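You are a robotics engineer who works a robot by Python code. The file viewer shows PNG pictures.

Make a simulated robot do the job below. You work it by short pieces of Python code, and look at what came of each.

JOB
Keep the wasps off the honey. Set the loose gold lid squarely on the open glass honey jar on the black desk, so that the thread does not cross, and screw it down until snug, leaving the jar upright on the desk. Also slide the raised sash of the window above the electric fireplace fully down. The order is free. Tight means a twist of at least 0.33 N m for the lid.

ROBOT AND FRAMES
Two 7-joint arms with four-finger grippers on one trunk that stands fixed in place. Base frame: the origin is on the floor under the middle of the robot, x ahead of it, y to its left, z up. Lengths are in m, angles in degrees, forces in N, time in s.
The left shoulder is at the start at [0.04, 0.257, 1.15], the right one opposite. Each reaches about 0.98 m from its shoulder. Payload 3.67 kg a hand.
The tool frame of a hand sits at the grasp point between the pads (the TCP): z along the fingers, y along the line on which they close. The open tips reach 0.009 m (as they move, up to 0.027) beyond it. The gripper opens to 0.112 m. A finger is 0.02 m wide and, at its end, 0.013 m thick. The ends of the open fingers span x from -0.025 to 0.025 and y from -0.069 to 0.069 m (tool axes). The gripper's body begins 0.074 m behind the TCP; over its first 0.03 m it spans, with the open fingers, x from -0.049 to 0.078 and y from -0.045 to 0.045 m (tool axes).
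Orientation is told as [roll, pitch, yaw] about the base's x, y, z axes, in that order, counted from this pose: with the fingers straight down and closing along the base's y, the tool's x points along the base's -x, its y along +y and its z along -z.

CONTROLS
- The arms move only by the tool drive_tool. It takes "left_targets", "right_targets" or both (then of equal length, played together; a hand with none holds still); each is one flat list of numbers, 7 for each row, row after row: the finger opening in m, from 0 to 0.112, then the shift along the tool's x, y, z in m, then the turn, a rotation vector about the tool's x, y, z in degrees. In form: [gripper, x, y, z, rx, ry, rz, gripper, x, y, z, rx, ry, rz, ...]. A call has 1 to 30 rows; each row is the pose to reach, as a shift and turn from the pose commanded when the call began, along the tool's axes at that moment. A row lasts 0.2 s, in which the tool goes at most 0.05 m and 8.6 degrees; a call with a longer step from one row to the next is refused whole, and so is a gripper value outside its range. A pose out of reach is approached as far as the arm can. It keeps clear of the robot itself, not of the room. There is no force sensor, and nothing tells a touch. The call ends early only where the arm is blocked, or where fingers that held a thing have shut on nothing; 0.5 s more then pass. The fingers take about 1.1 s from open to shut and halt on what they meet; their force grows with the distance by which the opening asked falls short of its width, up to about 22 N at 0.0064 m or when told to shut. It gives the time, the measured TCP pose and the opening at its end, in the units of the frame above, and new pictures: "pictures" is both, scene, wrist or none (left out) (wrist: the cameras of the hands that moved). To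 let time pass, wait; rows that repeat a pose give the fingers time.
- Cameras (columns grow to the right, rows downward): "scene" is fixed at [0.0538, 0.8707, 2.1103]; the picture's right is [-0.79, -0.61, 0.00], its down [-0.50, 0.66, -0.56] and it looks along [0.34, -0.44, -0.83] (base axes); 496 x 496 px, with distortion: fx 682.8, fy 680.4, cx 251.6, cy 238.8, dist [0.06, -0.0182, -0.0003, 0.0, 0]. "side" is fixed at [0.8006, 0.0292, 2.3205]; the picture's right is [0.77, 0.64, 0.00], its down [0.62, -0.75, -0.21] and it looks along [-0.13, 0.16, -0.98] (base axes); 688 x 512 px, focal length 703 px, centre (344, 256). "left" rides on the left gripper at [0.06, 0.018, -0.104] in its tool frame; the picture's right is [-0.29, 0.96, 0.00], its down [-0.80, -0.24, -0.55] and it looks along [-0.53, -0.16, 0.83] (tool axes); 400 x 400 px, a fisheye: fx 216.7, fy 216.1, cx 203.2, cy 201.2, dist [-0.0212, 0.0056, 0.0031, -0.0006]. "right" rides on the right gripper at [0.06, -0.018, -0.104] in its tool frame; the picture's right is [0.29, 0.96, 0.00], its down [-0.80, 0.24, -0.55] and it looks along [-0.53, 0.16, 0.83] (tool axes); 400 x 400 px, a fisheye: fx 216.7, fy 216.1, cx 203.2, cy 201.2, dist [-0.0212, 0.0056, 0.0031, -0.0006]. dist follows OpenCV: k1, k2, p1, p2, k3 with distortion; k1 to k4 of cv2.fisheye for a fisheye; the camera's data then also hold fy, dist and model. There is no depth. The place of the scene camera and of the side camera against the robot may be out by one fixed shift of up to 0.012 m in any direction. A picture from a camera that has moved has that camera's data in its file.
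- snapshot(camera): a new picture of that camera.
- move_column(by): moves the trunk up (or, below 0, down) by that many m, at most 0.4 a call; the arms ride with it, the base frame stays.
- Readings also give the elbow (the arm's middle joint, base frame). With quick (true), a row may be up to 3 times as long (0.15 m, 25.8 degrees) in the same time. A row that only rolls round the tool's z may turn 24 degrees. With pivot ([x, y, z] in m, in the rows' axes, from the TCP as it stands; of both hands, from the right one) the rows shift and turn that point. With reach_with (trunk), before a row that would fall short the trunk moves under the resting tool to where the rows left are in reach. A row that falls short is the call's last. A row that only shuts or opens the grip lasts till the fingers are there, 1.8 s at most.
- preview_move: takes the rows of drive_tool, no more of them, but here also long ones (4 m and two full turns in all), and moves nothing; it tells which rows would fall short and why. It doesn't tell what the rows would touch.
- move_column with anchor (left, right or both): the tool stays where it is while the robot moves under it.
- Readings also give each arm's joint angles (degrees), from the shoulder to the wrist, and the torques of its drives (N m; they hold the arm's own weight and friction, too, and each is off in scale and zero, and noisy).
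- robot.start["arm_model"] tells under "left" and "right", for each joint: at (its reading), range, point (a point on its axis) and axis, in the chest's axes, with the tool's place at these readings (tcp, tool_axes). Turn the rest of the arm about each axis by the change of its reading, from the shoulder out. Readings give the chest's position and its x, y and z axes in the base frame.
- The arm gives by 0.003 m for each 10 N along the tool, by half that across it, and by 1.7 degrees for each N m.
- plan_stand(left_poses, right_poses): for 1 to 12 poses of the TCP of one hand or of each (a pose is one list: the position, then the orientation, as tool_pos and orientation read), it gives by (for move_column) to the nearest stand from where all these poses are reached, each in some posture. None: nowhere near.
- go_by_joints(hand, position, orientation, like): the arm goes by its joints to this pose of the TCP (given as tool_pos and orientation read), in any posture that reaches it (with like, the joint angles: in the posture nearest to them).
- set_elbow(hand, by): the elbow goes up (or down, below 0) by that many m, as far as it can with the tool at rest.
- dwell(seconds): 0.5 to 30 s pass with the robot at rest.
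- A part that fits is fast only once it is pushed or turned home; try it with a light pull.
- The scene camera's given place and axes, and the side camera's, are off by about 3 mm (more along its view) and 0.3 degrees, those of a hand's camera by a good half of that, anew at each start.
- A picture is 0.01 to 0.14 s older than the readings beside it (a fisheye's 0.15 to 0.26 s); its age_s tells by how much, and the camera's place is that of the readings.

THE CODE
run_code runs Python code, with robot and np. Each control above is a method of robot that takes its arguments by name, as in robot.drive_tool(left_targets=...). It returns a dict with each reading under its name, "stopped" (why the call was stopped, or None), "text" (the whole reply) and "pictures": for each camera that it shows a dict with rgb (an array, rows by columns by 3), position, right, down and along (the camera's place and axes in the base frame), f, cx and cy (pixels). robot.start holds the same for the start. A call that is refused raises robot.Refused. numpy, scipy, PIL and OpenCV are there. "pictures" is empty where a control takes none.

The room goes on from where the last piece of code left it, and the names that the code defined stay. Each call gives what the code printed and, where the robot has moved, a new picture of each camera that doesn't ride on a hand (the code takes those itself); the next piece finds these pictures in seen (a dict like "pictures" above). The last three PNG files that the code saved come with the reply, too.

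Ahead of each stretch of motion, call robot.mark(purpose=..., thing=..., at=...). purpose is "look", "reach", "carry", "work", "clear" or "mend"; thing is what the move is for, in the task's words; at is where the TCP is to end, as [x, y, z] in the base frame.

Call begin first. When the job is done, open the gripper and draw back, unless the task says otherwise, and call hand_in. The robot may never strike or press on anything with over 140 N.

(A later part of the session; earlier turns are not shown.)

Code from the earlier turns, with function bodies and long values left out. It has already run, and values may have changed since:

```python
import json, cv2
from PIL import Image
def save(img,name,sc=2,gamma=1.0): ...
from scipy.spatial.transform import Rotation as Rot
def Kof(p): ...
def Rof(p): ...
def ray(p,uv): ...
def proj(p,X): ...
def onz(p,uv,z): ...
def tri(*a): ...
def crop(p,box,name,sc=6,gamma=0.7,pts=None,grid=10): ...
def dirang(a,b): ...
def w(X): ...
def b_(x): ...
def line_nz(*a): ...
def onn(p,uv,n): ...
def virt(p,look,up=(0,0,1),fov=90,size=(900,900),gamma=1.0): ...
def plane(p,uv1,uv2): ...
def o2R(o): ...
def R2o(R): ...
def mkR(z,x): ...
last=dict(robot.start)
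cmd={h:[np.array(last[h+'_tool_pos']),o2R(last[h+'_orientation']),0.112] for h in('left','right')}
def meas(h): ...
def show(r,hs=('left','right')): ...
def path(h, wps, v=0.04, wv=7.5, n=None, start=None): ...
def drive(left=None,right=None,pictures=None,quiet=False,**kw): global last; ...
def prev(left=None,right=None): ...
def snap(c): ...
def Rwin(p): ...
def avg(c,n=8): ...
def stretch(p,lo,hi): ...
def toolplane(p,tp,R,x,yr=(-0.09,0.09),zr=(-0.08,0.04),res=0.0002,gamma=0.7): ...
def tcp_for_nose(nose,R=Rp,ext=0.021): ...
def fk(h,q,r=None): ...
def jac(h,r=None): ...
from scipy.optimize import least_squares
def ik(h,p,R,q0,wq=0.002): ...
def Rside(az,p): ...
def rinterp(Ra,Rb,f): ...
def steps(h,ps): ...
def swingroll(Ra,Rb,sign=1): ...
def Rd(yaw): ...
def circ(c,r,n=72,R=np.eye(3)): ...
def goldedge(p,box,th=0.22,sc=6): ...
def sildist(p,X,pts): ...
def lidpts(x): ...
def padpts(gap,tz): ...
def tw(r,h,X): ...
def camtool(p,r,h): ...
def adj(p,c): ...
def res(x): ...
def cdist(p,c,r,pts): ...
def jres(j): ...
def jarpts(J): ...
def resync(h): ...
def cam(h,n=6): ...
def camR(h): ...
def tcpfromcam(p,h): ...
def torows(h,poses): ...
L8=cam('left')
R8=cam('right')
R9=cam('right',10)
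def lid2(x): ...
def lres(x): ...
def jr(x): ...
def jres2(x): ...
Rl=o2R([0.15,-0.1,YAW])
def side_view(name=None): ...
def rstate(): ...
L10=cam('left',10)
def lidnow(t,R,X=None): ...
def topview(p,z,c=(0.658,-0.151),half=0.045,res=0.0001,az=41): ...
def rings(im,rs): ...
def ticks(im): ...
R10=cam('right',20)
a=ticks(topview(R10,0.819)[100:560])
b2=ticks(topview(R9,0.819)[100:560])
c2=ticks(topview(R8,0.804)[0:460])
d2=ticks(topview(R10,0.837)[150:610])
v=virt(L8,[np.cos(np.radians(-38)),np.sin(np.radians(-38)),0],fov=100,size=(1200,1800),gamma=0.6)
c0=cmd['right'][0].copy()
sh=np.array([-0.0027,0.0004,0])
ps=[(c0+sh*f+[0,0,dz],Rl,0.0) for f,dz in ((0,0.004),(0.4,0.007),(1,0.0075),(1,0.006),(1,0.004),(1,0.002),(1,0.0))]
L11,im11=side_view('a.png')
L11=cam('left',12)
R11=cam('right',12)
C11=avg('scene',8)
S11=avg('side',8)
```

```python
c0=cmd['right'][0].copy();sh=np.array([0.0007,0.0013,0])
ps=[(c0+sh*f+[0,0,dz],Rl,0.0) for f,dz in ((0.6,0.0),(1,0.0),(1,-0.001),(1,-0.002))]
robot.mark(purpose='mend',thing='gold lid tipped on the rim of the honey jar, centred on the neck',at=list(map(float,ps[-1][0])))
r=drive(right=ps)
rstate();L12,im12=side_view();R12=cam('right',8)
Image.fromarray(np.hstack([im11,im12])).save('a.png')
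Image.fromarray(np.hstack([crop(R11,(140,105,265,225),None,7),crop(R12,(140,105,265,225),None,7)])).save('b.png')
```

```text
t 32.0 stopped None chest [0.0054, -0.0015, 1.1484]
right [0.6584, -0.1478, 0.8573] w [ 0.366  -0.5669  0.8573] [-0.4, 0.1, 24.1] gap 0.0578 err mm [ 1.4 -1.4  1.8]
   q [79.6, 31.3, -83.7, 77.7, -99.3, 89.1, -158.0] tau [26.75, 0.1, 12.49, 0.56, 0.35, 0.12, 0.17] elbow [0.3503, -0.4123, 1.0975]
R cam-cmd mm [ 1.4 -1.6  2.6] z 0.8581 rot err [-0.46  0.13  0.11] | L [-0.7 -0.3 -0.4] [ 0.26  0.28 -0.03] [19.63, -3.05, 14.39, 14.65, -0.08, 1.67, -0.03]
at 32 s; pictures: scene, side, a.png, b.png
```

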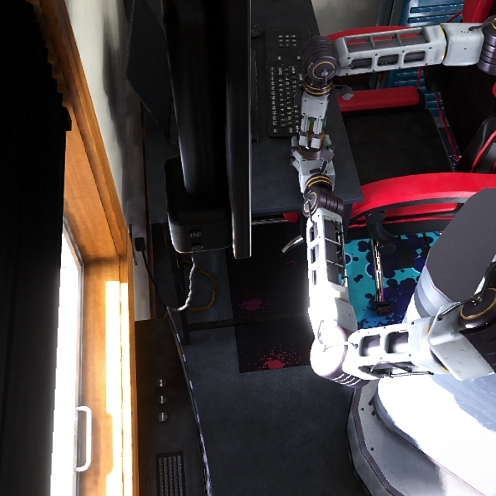

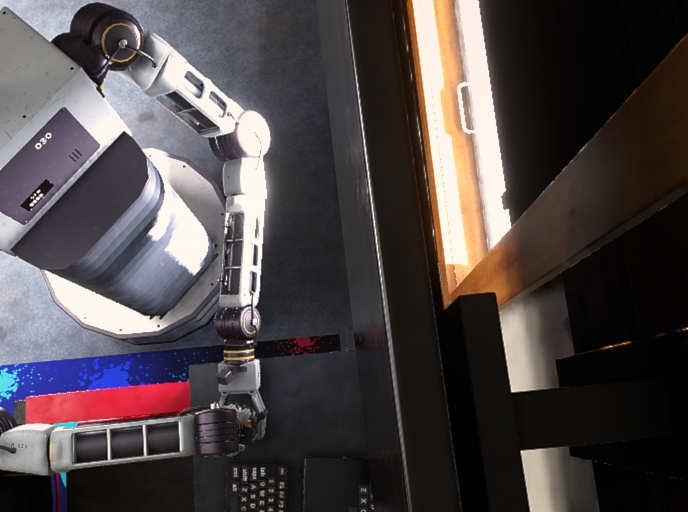

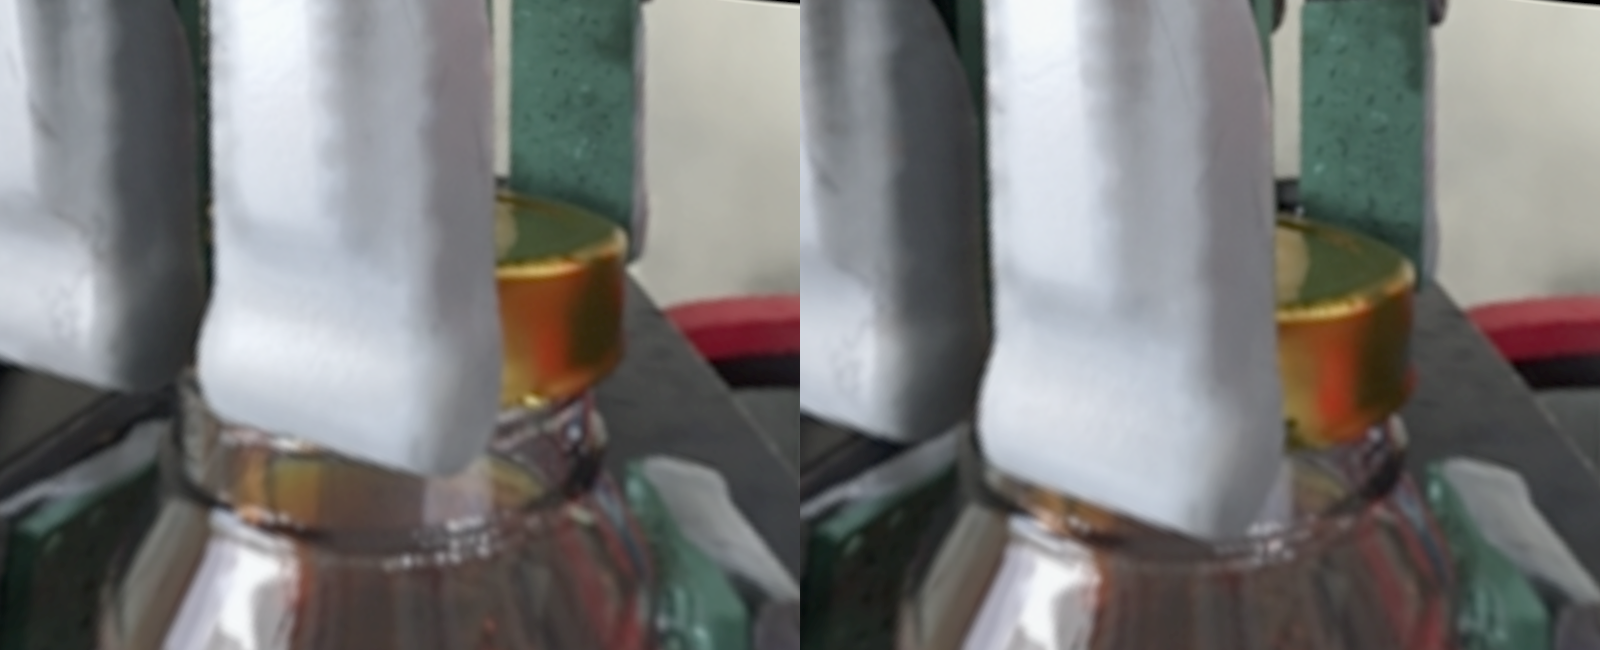

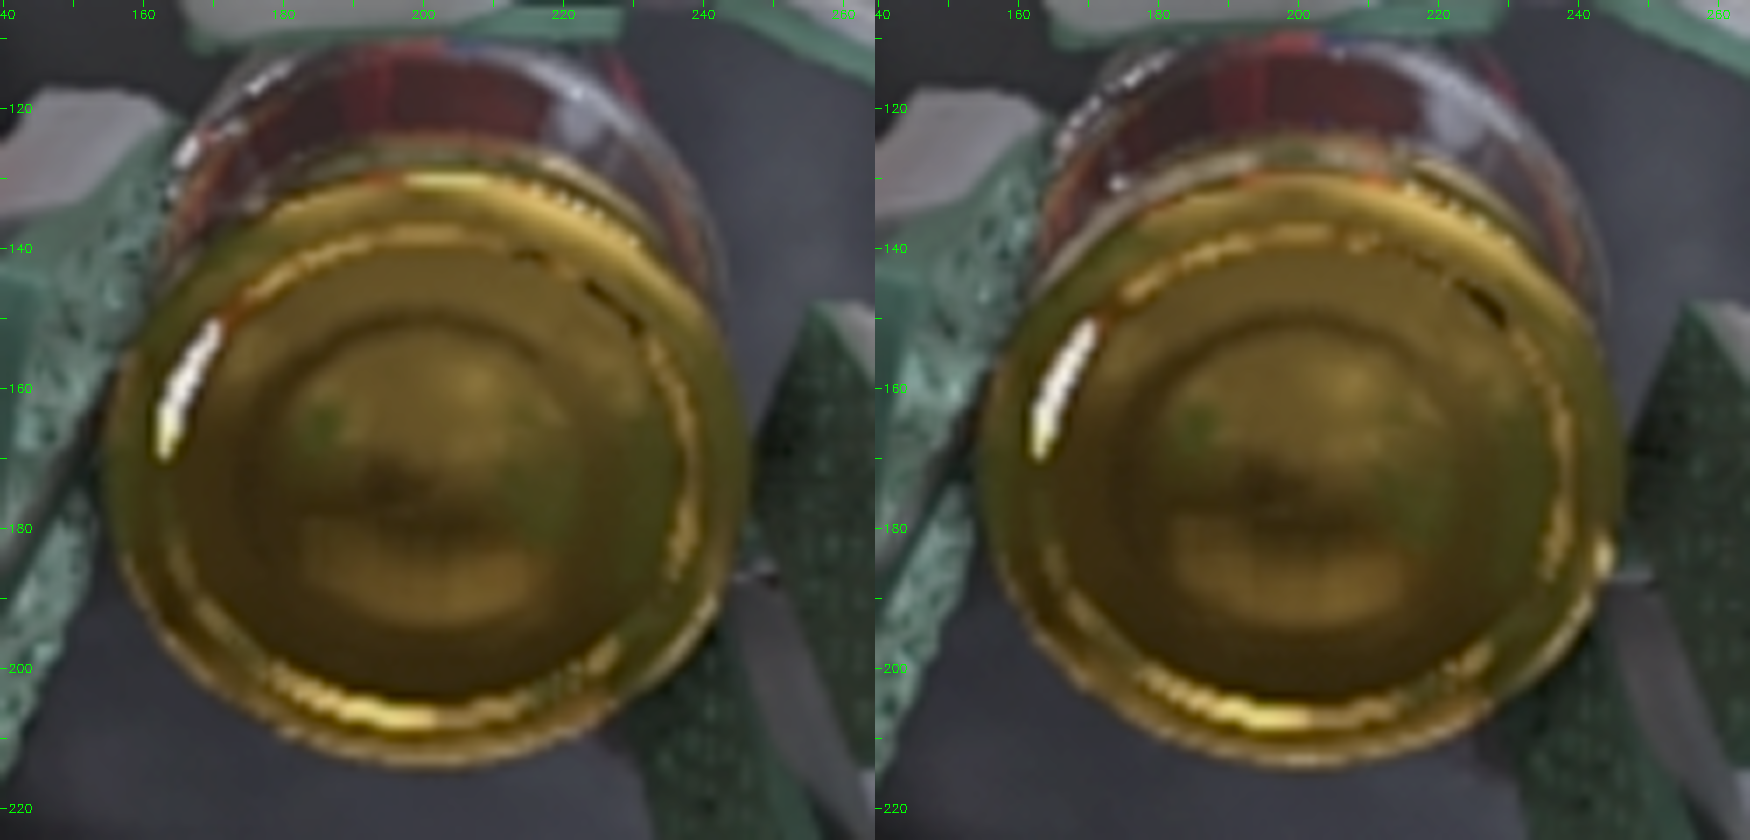

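```python
L12=cam('left',12);r12=last
Image.fromarray(np.hstack([crop(L10,(170,50,250,140),None,10),crop(L12,(170,50,250,140),None,10)])).save('a.png')
```

```text
at 32 s; pictures: a.png
```

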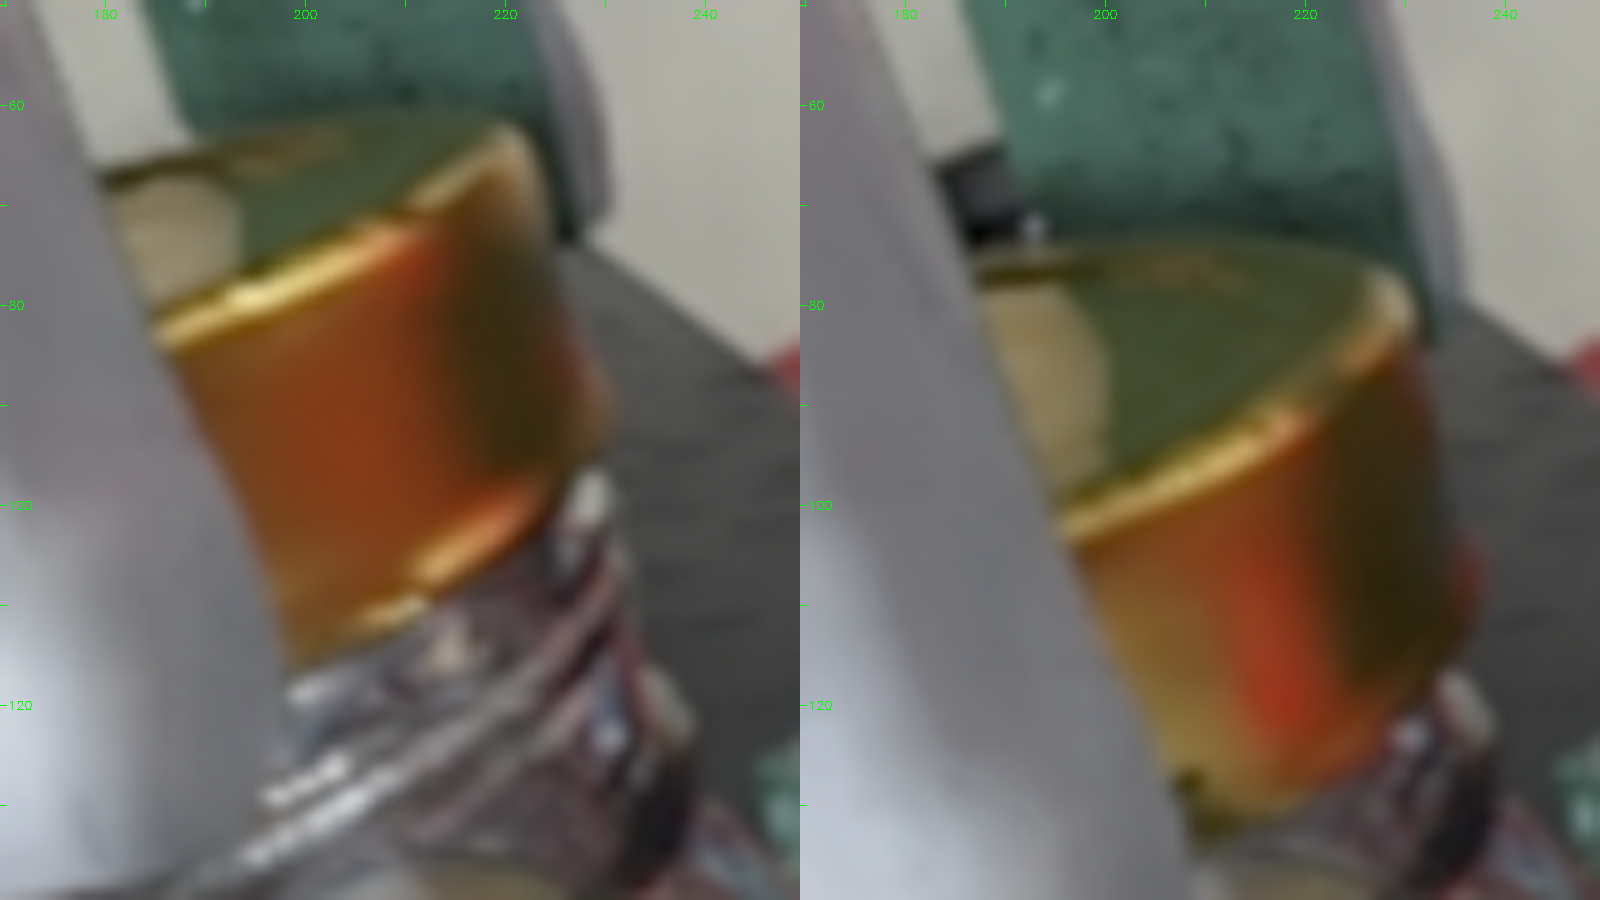

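```python
def fitlid(p,sil,near,c0=(657,-149.5),z0=835):
    def f(x):
        X=lid2([x[0],x[1],x[2],28.8,13.6,29.6,x[3],x[4]]);R=Rot.from_rotvec([x[3],x[4],0],degrees=True).as_matrix()
        ring=circ(x[:3]/1000+R[:,2]*0.0128,0.0283,R=R)
        return np.r_[sildist(p,X,np.array(sil,float)),sildist(p,ring,np.array(near,float)),(x[0]-c0[0])/1.5,(x[1]-c0[1])/1.5]
    o=least_squares(f,[*c0,z0,0,0]);print(o.x.round(2),np.std(o.fun).round(2));return o.x
fitlid(L10,[(180,66.8),(190,63.8),(201,61.3),(213,60.3),(220,62),(223.3,68),(230.8,89.5),(226,98),(220,105.3),(210,111.5),(200,116)],[(186,83),(195,79.3),(205,75),(213,69.5)])
fitlid(L12,[(187,75.5),(197,73.8),(210,73),(222,74.5),(229,77.5),(231.5,84),(238,107),(233,117),(225,126),(216,131.5),(210,134.5)],[(196,102.3),(205,98.5),(214,94),(224,86)])
```

```text
[ 658.8  -150.2   836.03   -0.7     0.89] 0.6
[ 656.9  -149.71  831.05    0.27   -1.4 ] 0.32
at 32 s; pictures: none, as the robot has not moved
```

```python
c0=cmd['right'][0].copy()
ps=[(c0+[0,0,-0.0005],Rl,0.066),(c0+[0,0,-0.001],Rl,0.066),(c0+[0,0,-0.002],Rl,0.066)]
robot.mark(purpose='mend',thing='gold lid, loosened so that it settles level on the neck',at=list(map(float,ps[-1][0])))
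r=drive(right=ps)
rstate();L13,im13=side_view();L13=cam('left',12);R13=cam('right',8);r13=last
Image.fromarray(np.hstack([im12,im13])).save('a.png')
Image.fromarray(np.hstack([crop(R12,(130,105,275,225),None,6),crop(R13,(130,105,275,225),None,6)])).save('b.png')
crop(L13,(170,60,250,150),'c.png',10)
```

```text
t 33.2 stopped None chest [0.0054, -0.0014, 1.1484]
right [0.6591, -0.1485, 0.8553] w [ 0.366  -0.5679  0.8553] [-0.1, 0.0, 24.1] gap 0.066 err mm [ 2.1 -2.1  1.8]
   q [79.3, 31.3, -83.8, 77.7, -99.4, 88.6, -158.1] tau [26.57, -0.33, 12.56, 1.38, -0.05, -0.02, 0.11] elbow [0.3538, -0.4119, 1.0931]
R cam-cmd mm [1.8 0.3 1.6] z 0.8551 rot err [-0.25 -0.06  0.13] | L [-0.6 -0.4 -0.4] [ 0.33  0.32 -0.05] [19.7, -3.3, 13.3, 15.04, 0.05, 1.8, 0.01]
at 33 s; pictures: scene, side, a.png, b.png, c.png
```

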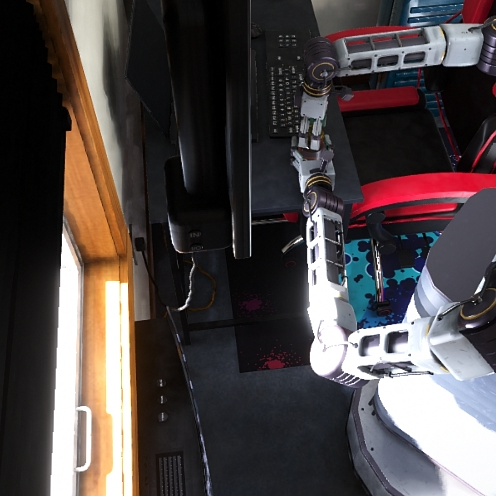

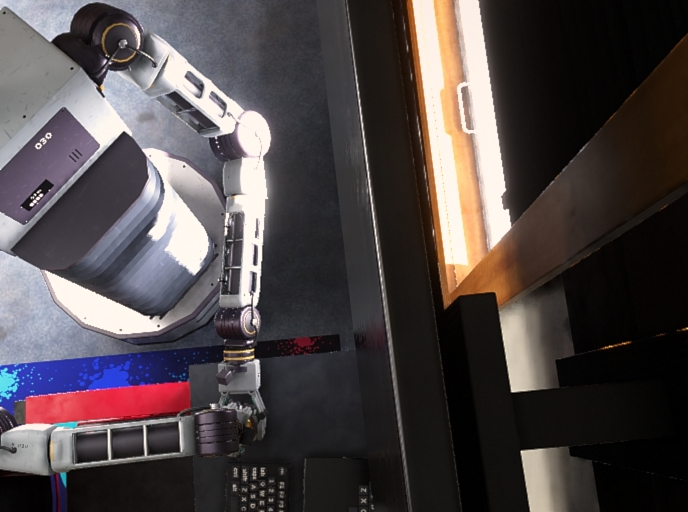

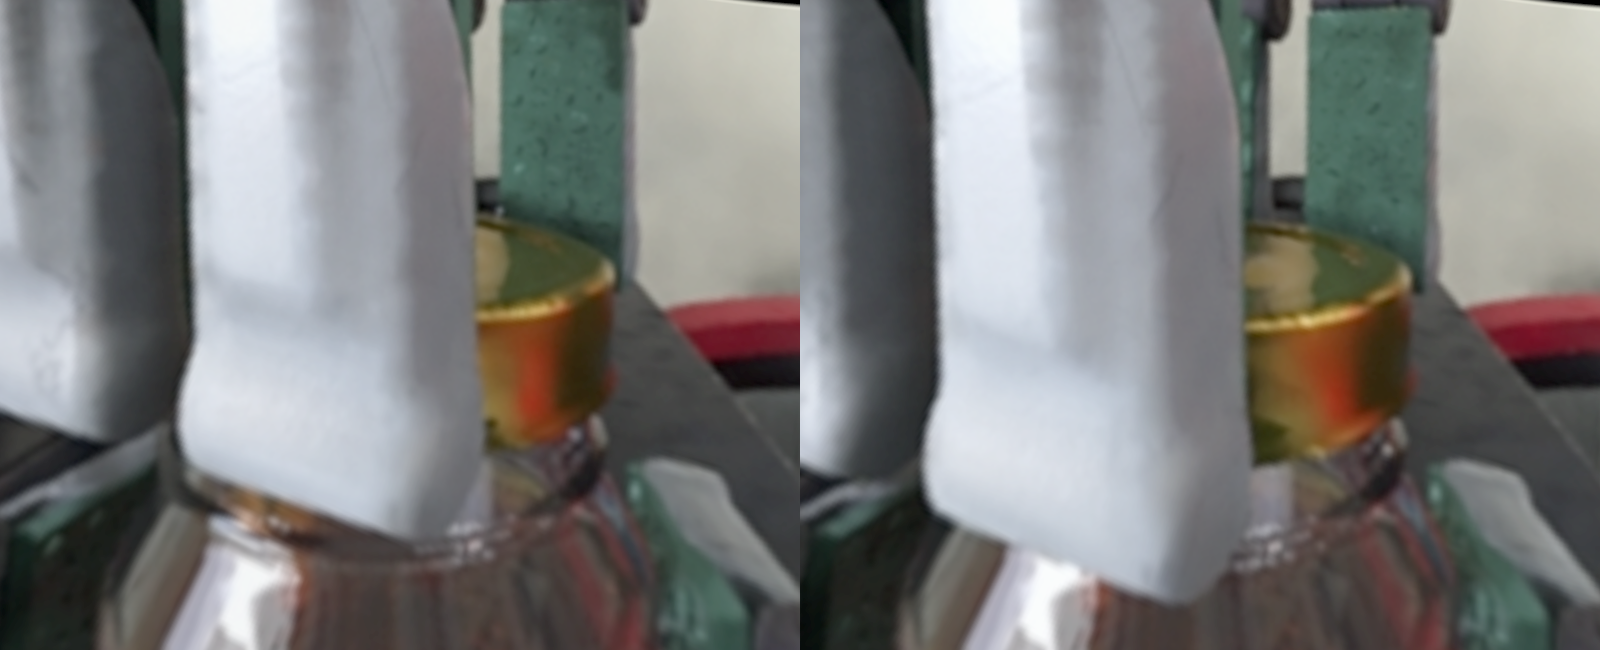

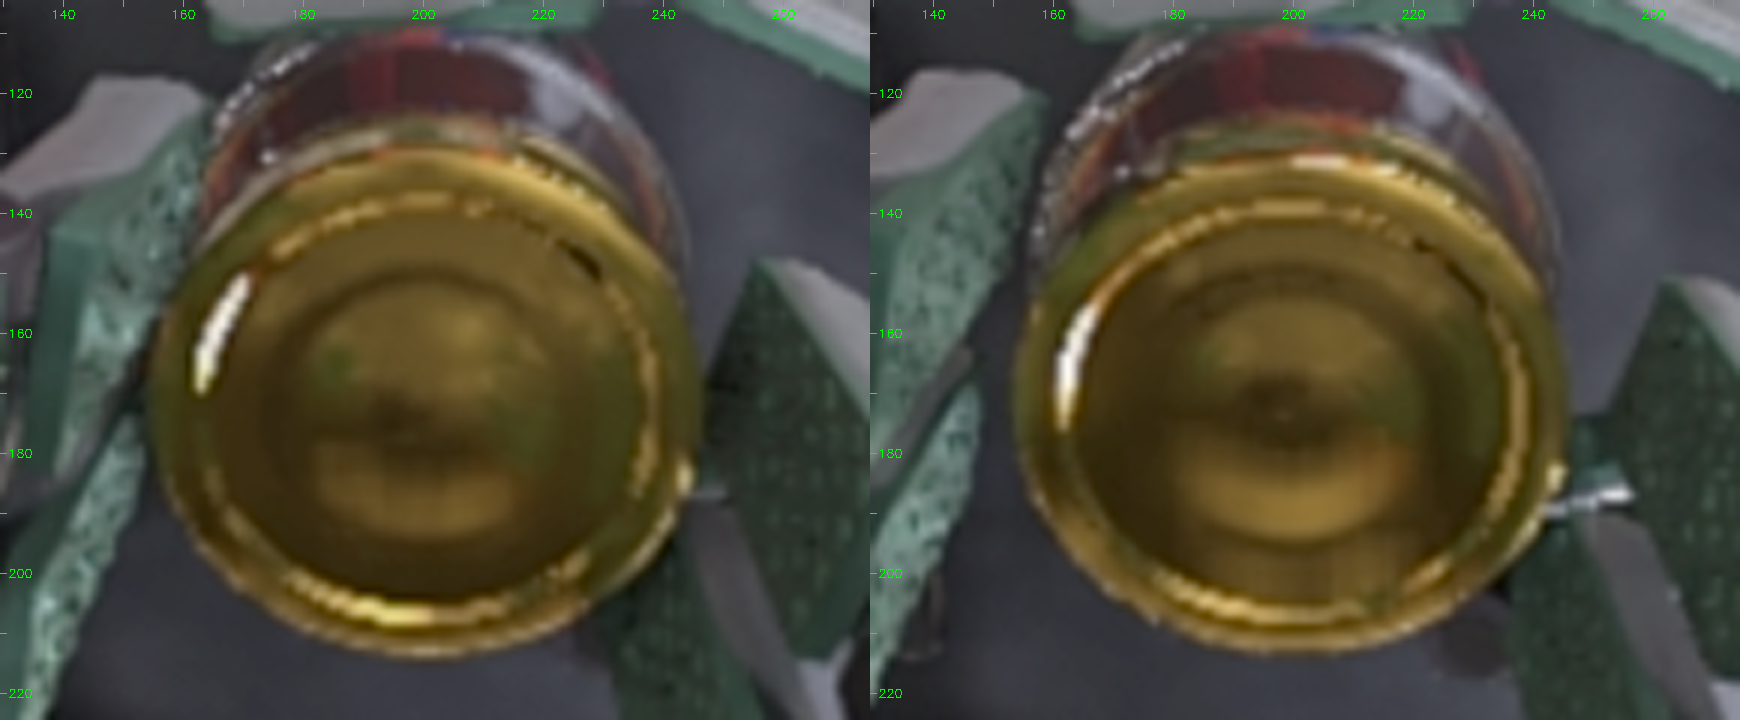

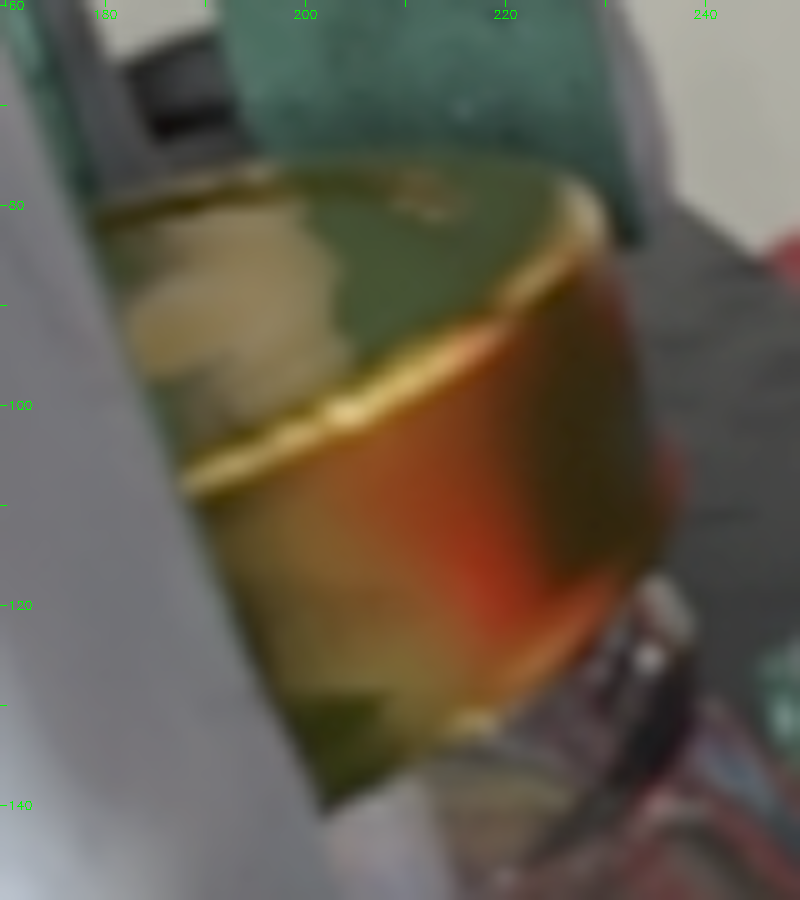

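```python
x13=fitlid(L13,[(180,80),(192,76.8),(203,74.5),(215,74.3),(224,76),(229,80),(238,106),(233,117.5),(226,126.5),(217,133),(203,141)],[(189,107.5),(198,103.7),(206,99.8),(215,94.5),(223,88)])
assert np.hypot(x13[3],x13[4])<1.8
c1=cmd['right'][0]+[0.0003,-0.0004,-0.0003]
def screw(a,z0=0.0015,pitch=0.0036): return (c1+Rl[:,2]*(z0+pitch*a/360),Rl@Rot.from_rotvec([0,0,a],degrees=True).as_matrix(),0.0)
ps=[(c1,Rl,0.062),(c1,Rl,0.0),screw(0)]+[screw(a) for a in (4,12,24,38,53,68,83,98,110,118,120)]
robot.mark(purpose='work',thing='gold lid, screwed clockwise onto the honey jar',at=list(map(float,screw(300)[0])))
try:
    r=drive(right=ps)
except robot.Refused as ex:
    print('refused',ex)
    ps=[(c1,Rl,0.062),(c1,Rl,0.0),screw(0)]+[screw(a) for a in np.linspace(4,120,15)]
    r=drive(right=ps)
rstate();L14,im14=side_view();R14=cam('right',4)
Image.fromarray(np.hstack([im13,im14])).save('a.png')
Image.fromarray(np.hstack([crop(R13,(100,60,300,260),None,4),crop(R14,(100,60,300,260),None,4)])).save('b.png')
```

```text
[ 656.96 -149.84  829.63   -0.85    0.49] 0.32
t 36.8 stopped None chest [0.0054, -0.0013, 1.1484]
right [0.6585, -0.1491, 0.8531] w [ 0.3652 -0.5679  0.8531] [-0.1, 0.0, -95.6] gap 0.0581 err mm [ 1.2 -2.3  2.6]
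   q [75.8, 30.9, -78.6, 77.6, -102.9, 91.1, -39.1] tau [25.25, 1.08, 12.19, 0.95, 0.03, 0.36, 0.23] elbow [0.349, -0.4113, 1.0781]
R cam-cmd mm [ 1.4 -0.   3.4] z 0.8539 rot err [-0.25  0.14  0.49] | L [-0.6 -0.6 -0.4] [ 0.33  0.26 -0.23] [18.81, -3.9, 14.34, 14.34, -0.02, 1.88, 0.01]
at 37 s; pictures: scene, side, a.png, b.png
```

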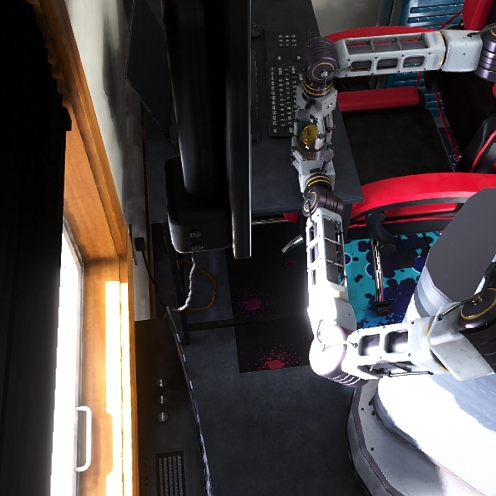

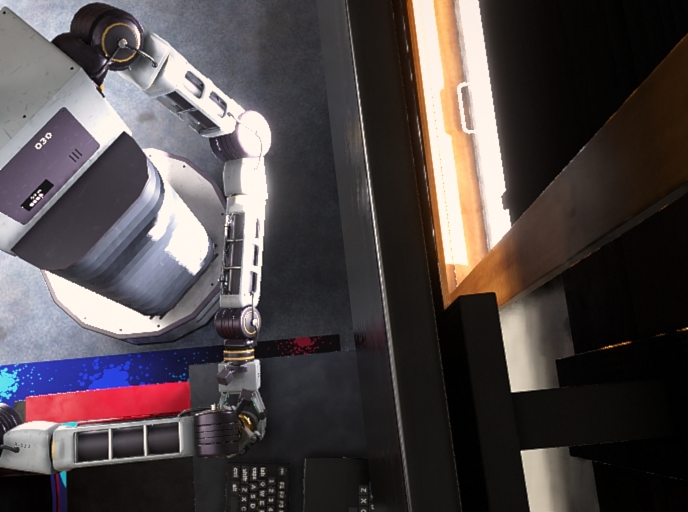

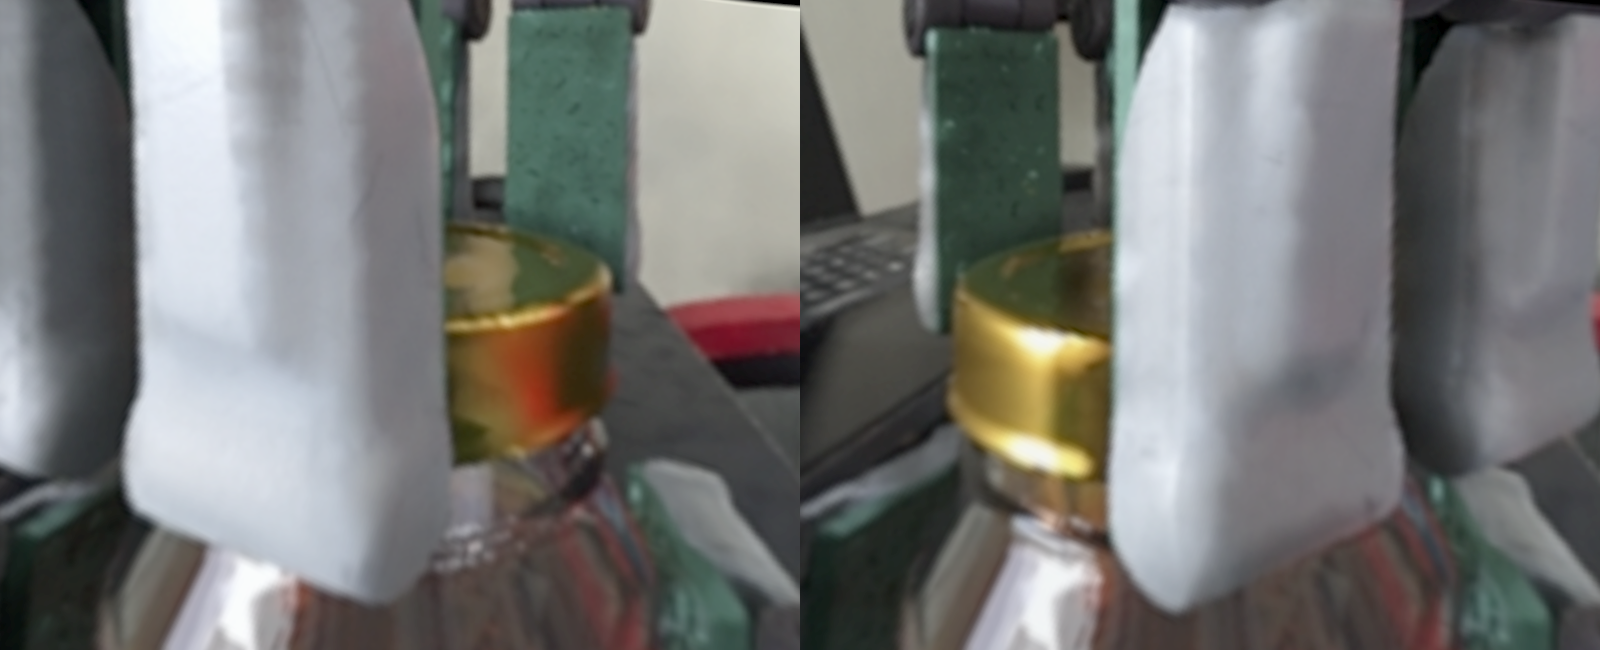

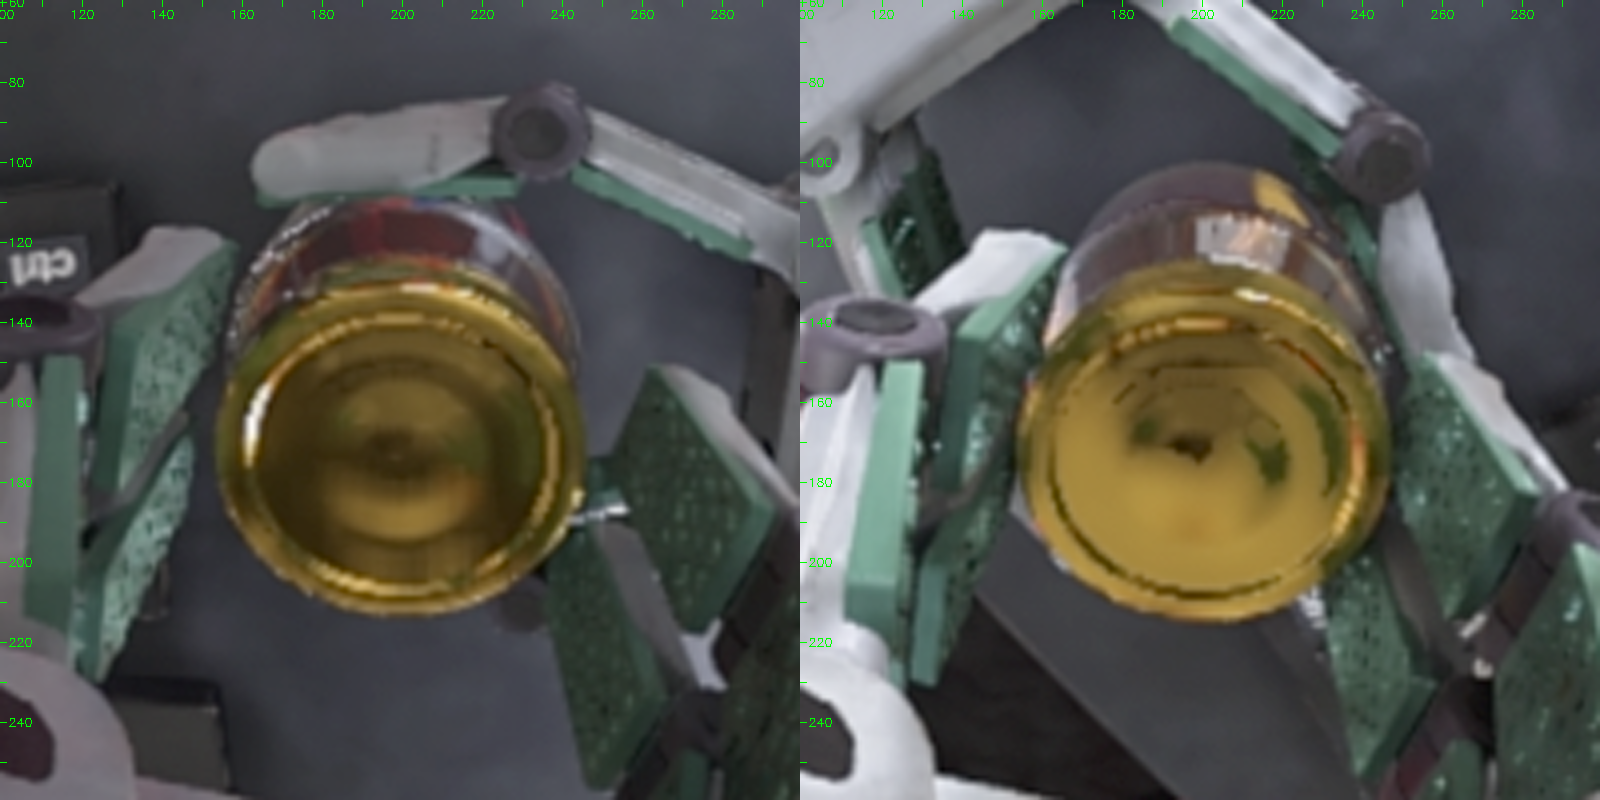

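```python
ps=[screw(a) for a in (126,138,153,168,183,198,213,228,242,254,264,270)]
r=drive(right=ps)
rstate();L15,im15=side_view();R15=cam('right',4)
Image.fromarray(np.hstack([im14,im15])).save('a.png')
Image.fromarray(np.hstack([crop(R14,(100,60,300,260),None,4),crop(R15,(100,60,300,260),None,4)])).save('b.png')
r=prev(right=[screw(a) for a in (280,290,300,310,315,320,323,326,329)])
```

```text
t 39.6 stopped None chest [0.0046, -0.0012, 1.1495]
right [0.6576, -0.1483, 0.8522] w [ 0.3651 -0.5667  0.8522] [-0.1, -0.1, 115.1] gap 0.0581 err mm [ 0.3 -1.5  3.2]
   q [68.2, 29.1, -67.3, 77.7, -111.4, 96.4, 108.5] tau [23.83, 0.47, 11.14, 1.53, -0.09, -0.22, 0.65] elbow [0.3414, -0.401, 1.0438]
R cam-cmd mm [ 0.3 -1.8  3.3] z 0.8523 rot err [-0.11 -0.02  1.14] | L [-0.9 -0.8 -0.3] [ 0.4   0.41 -1.1 ] [18.97, -2.91, 14.49, 13.63, -0.05, 1.57, 0.07]
every row is in reach
at 40 s; pictures: scene, side, a.png, b.png
```

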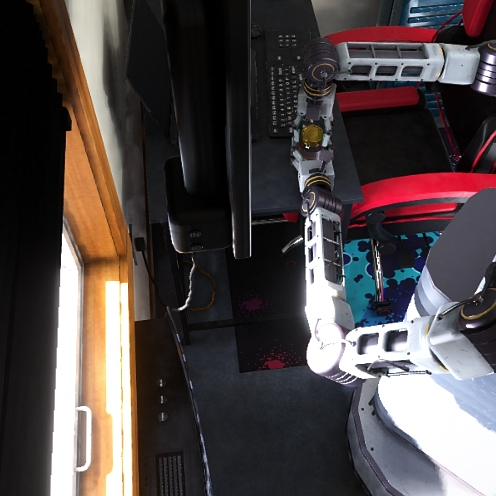

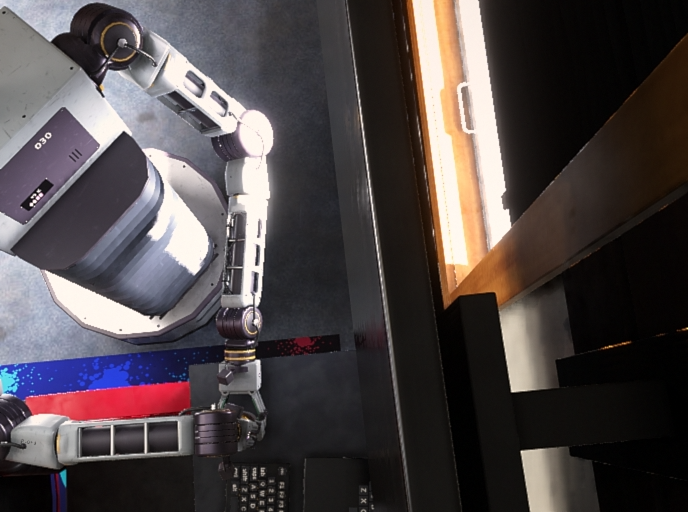

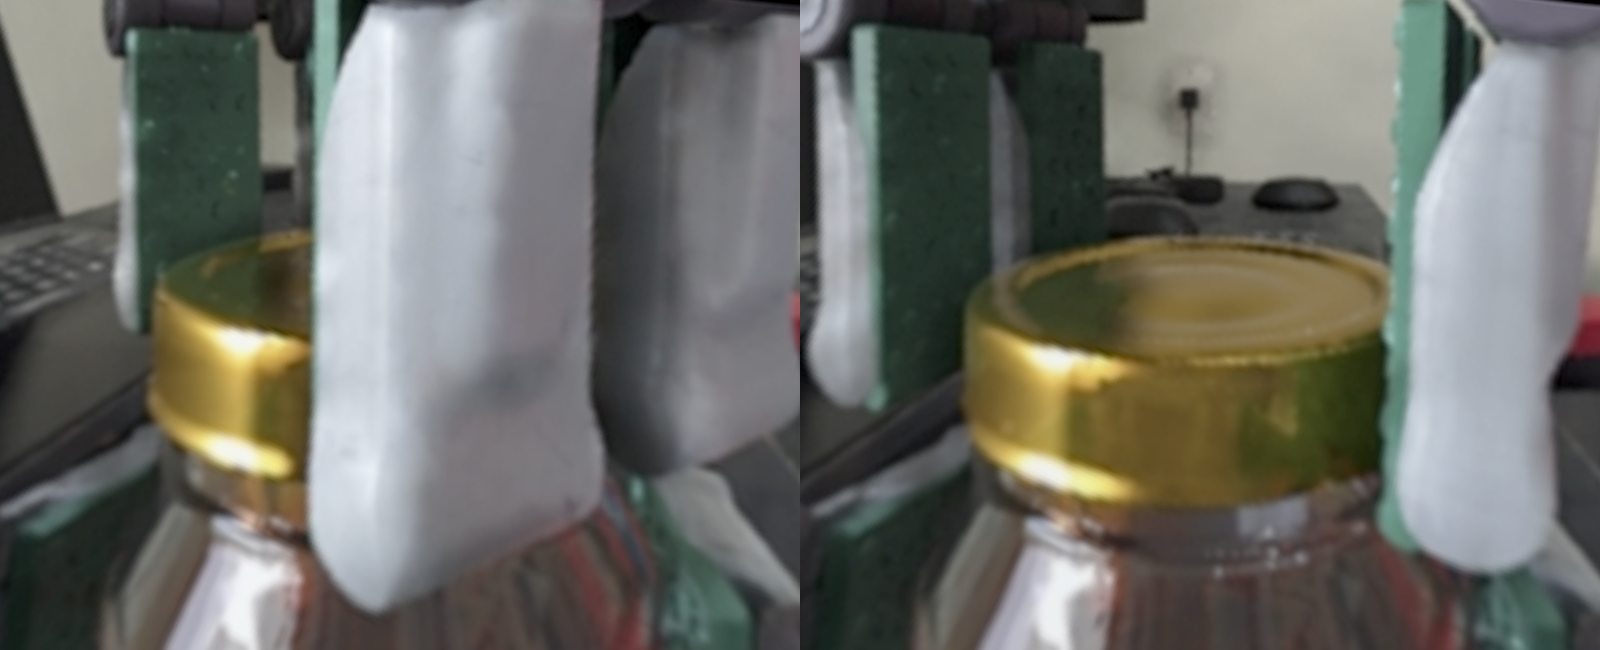

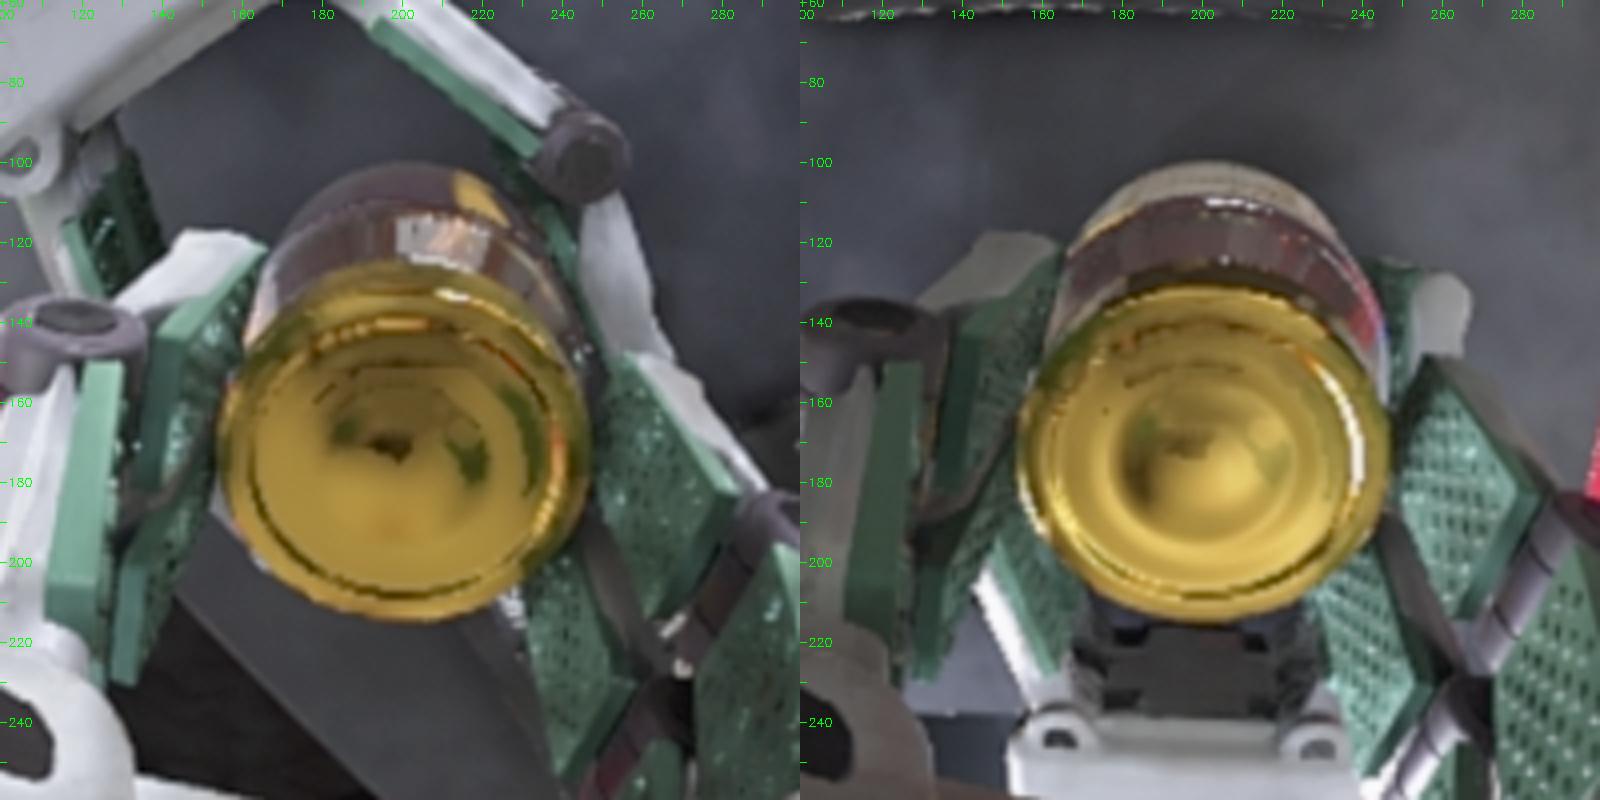

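```python
L15=cam('left',14);r15=last
crop(L15,(105,60,265,200),'a.png',8)
crop(L14,(90,60,250,200),'b.png',8)
v=virt(L15,[np.cos(np.radians(-37)),np.sin(np.radians(-37)),0],fov=100,size=(1200,1800),gamma=0.6);Image.fromarray(v['rgb'][950:1700,300:900]).resize((900,1125)).save('c.png')
```

```text
at 40 s; pictures: a.png, b.png, c.png
```

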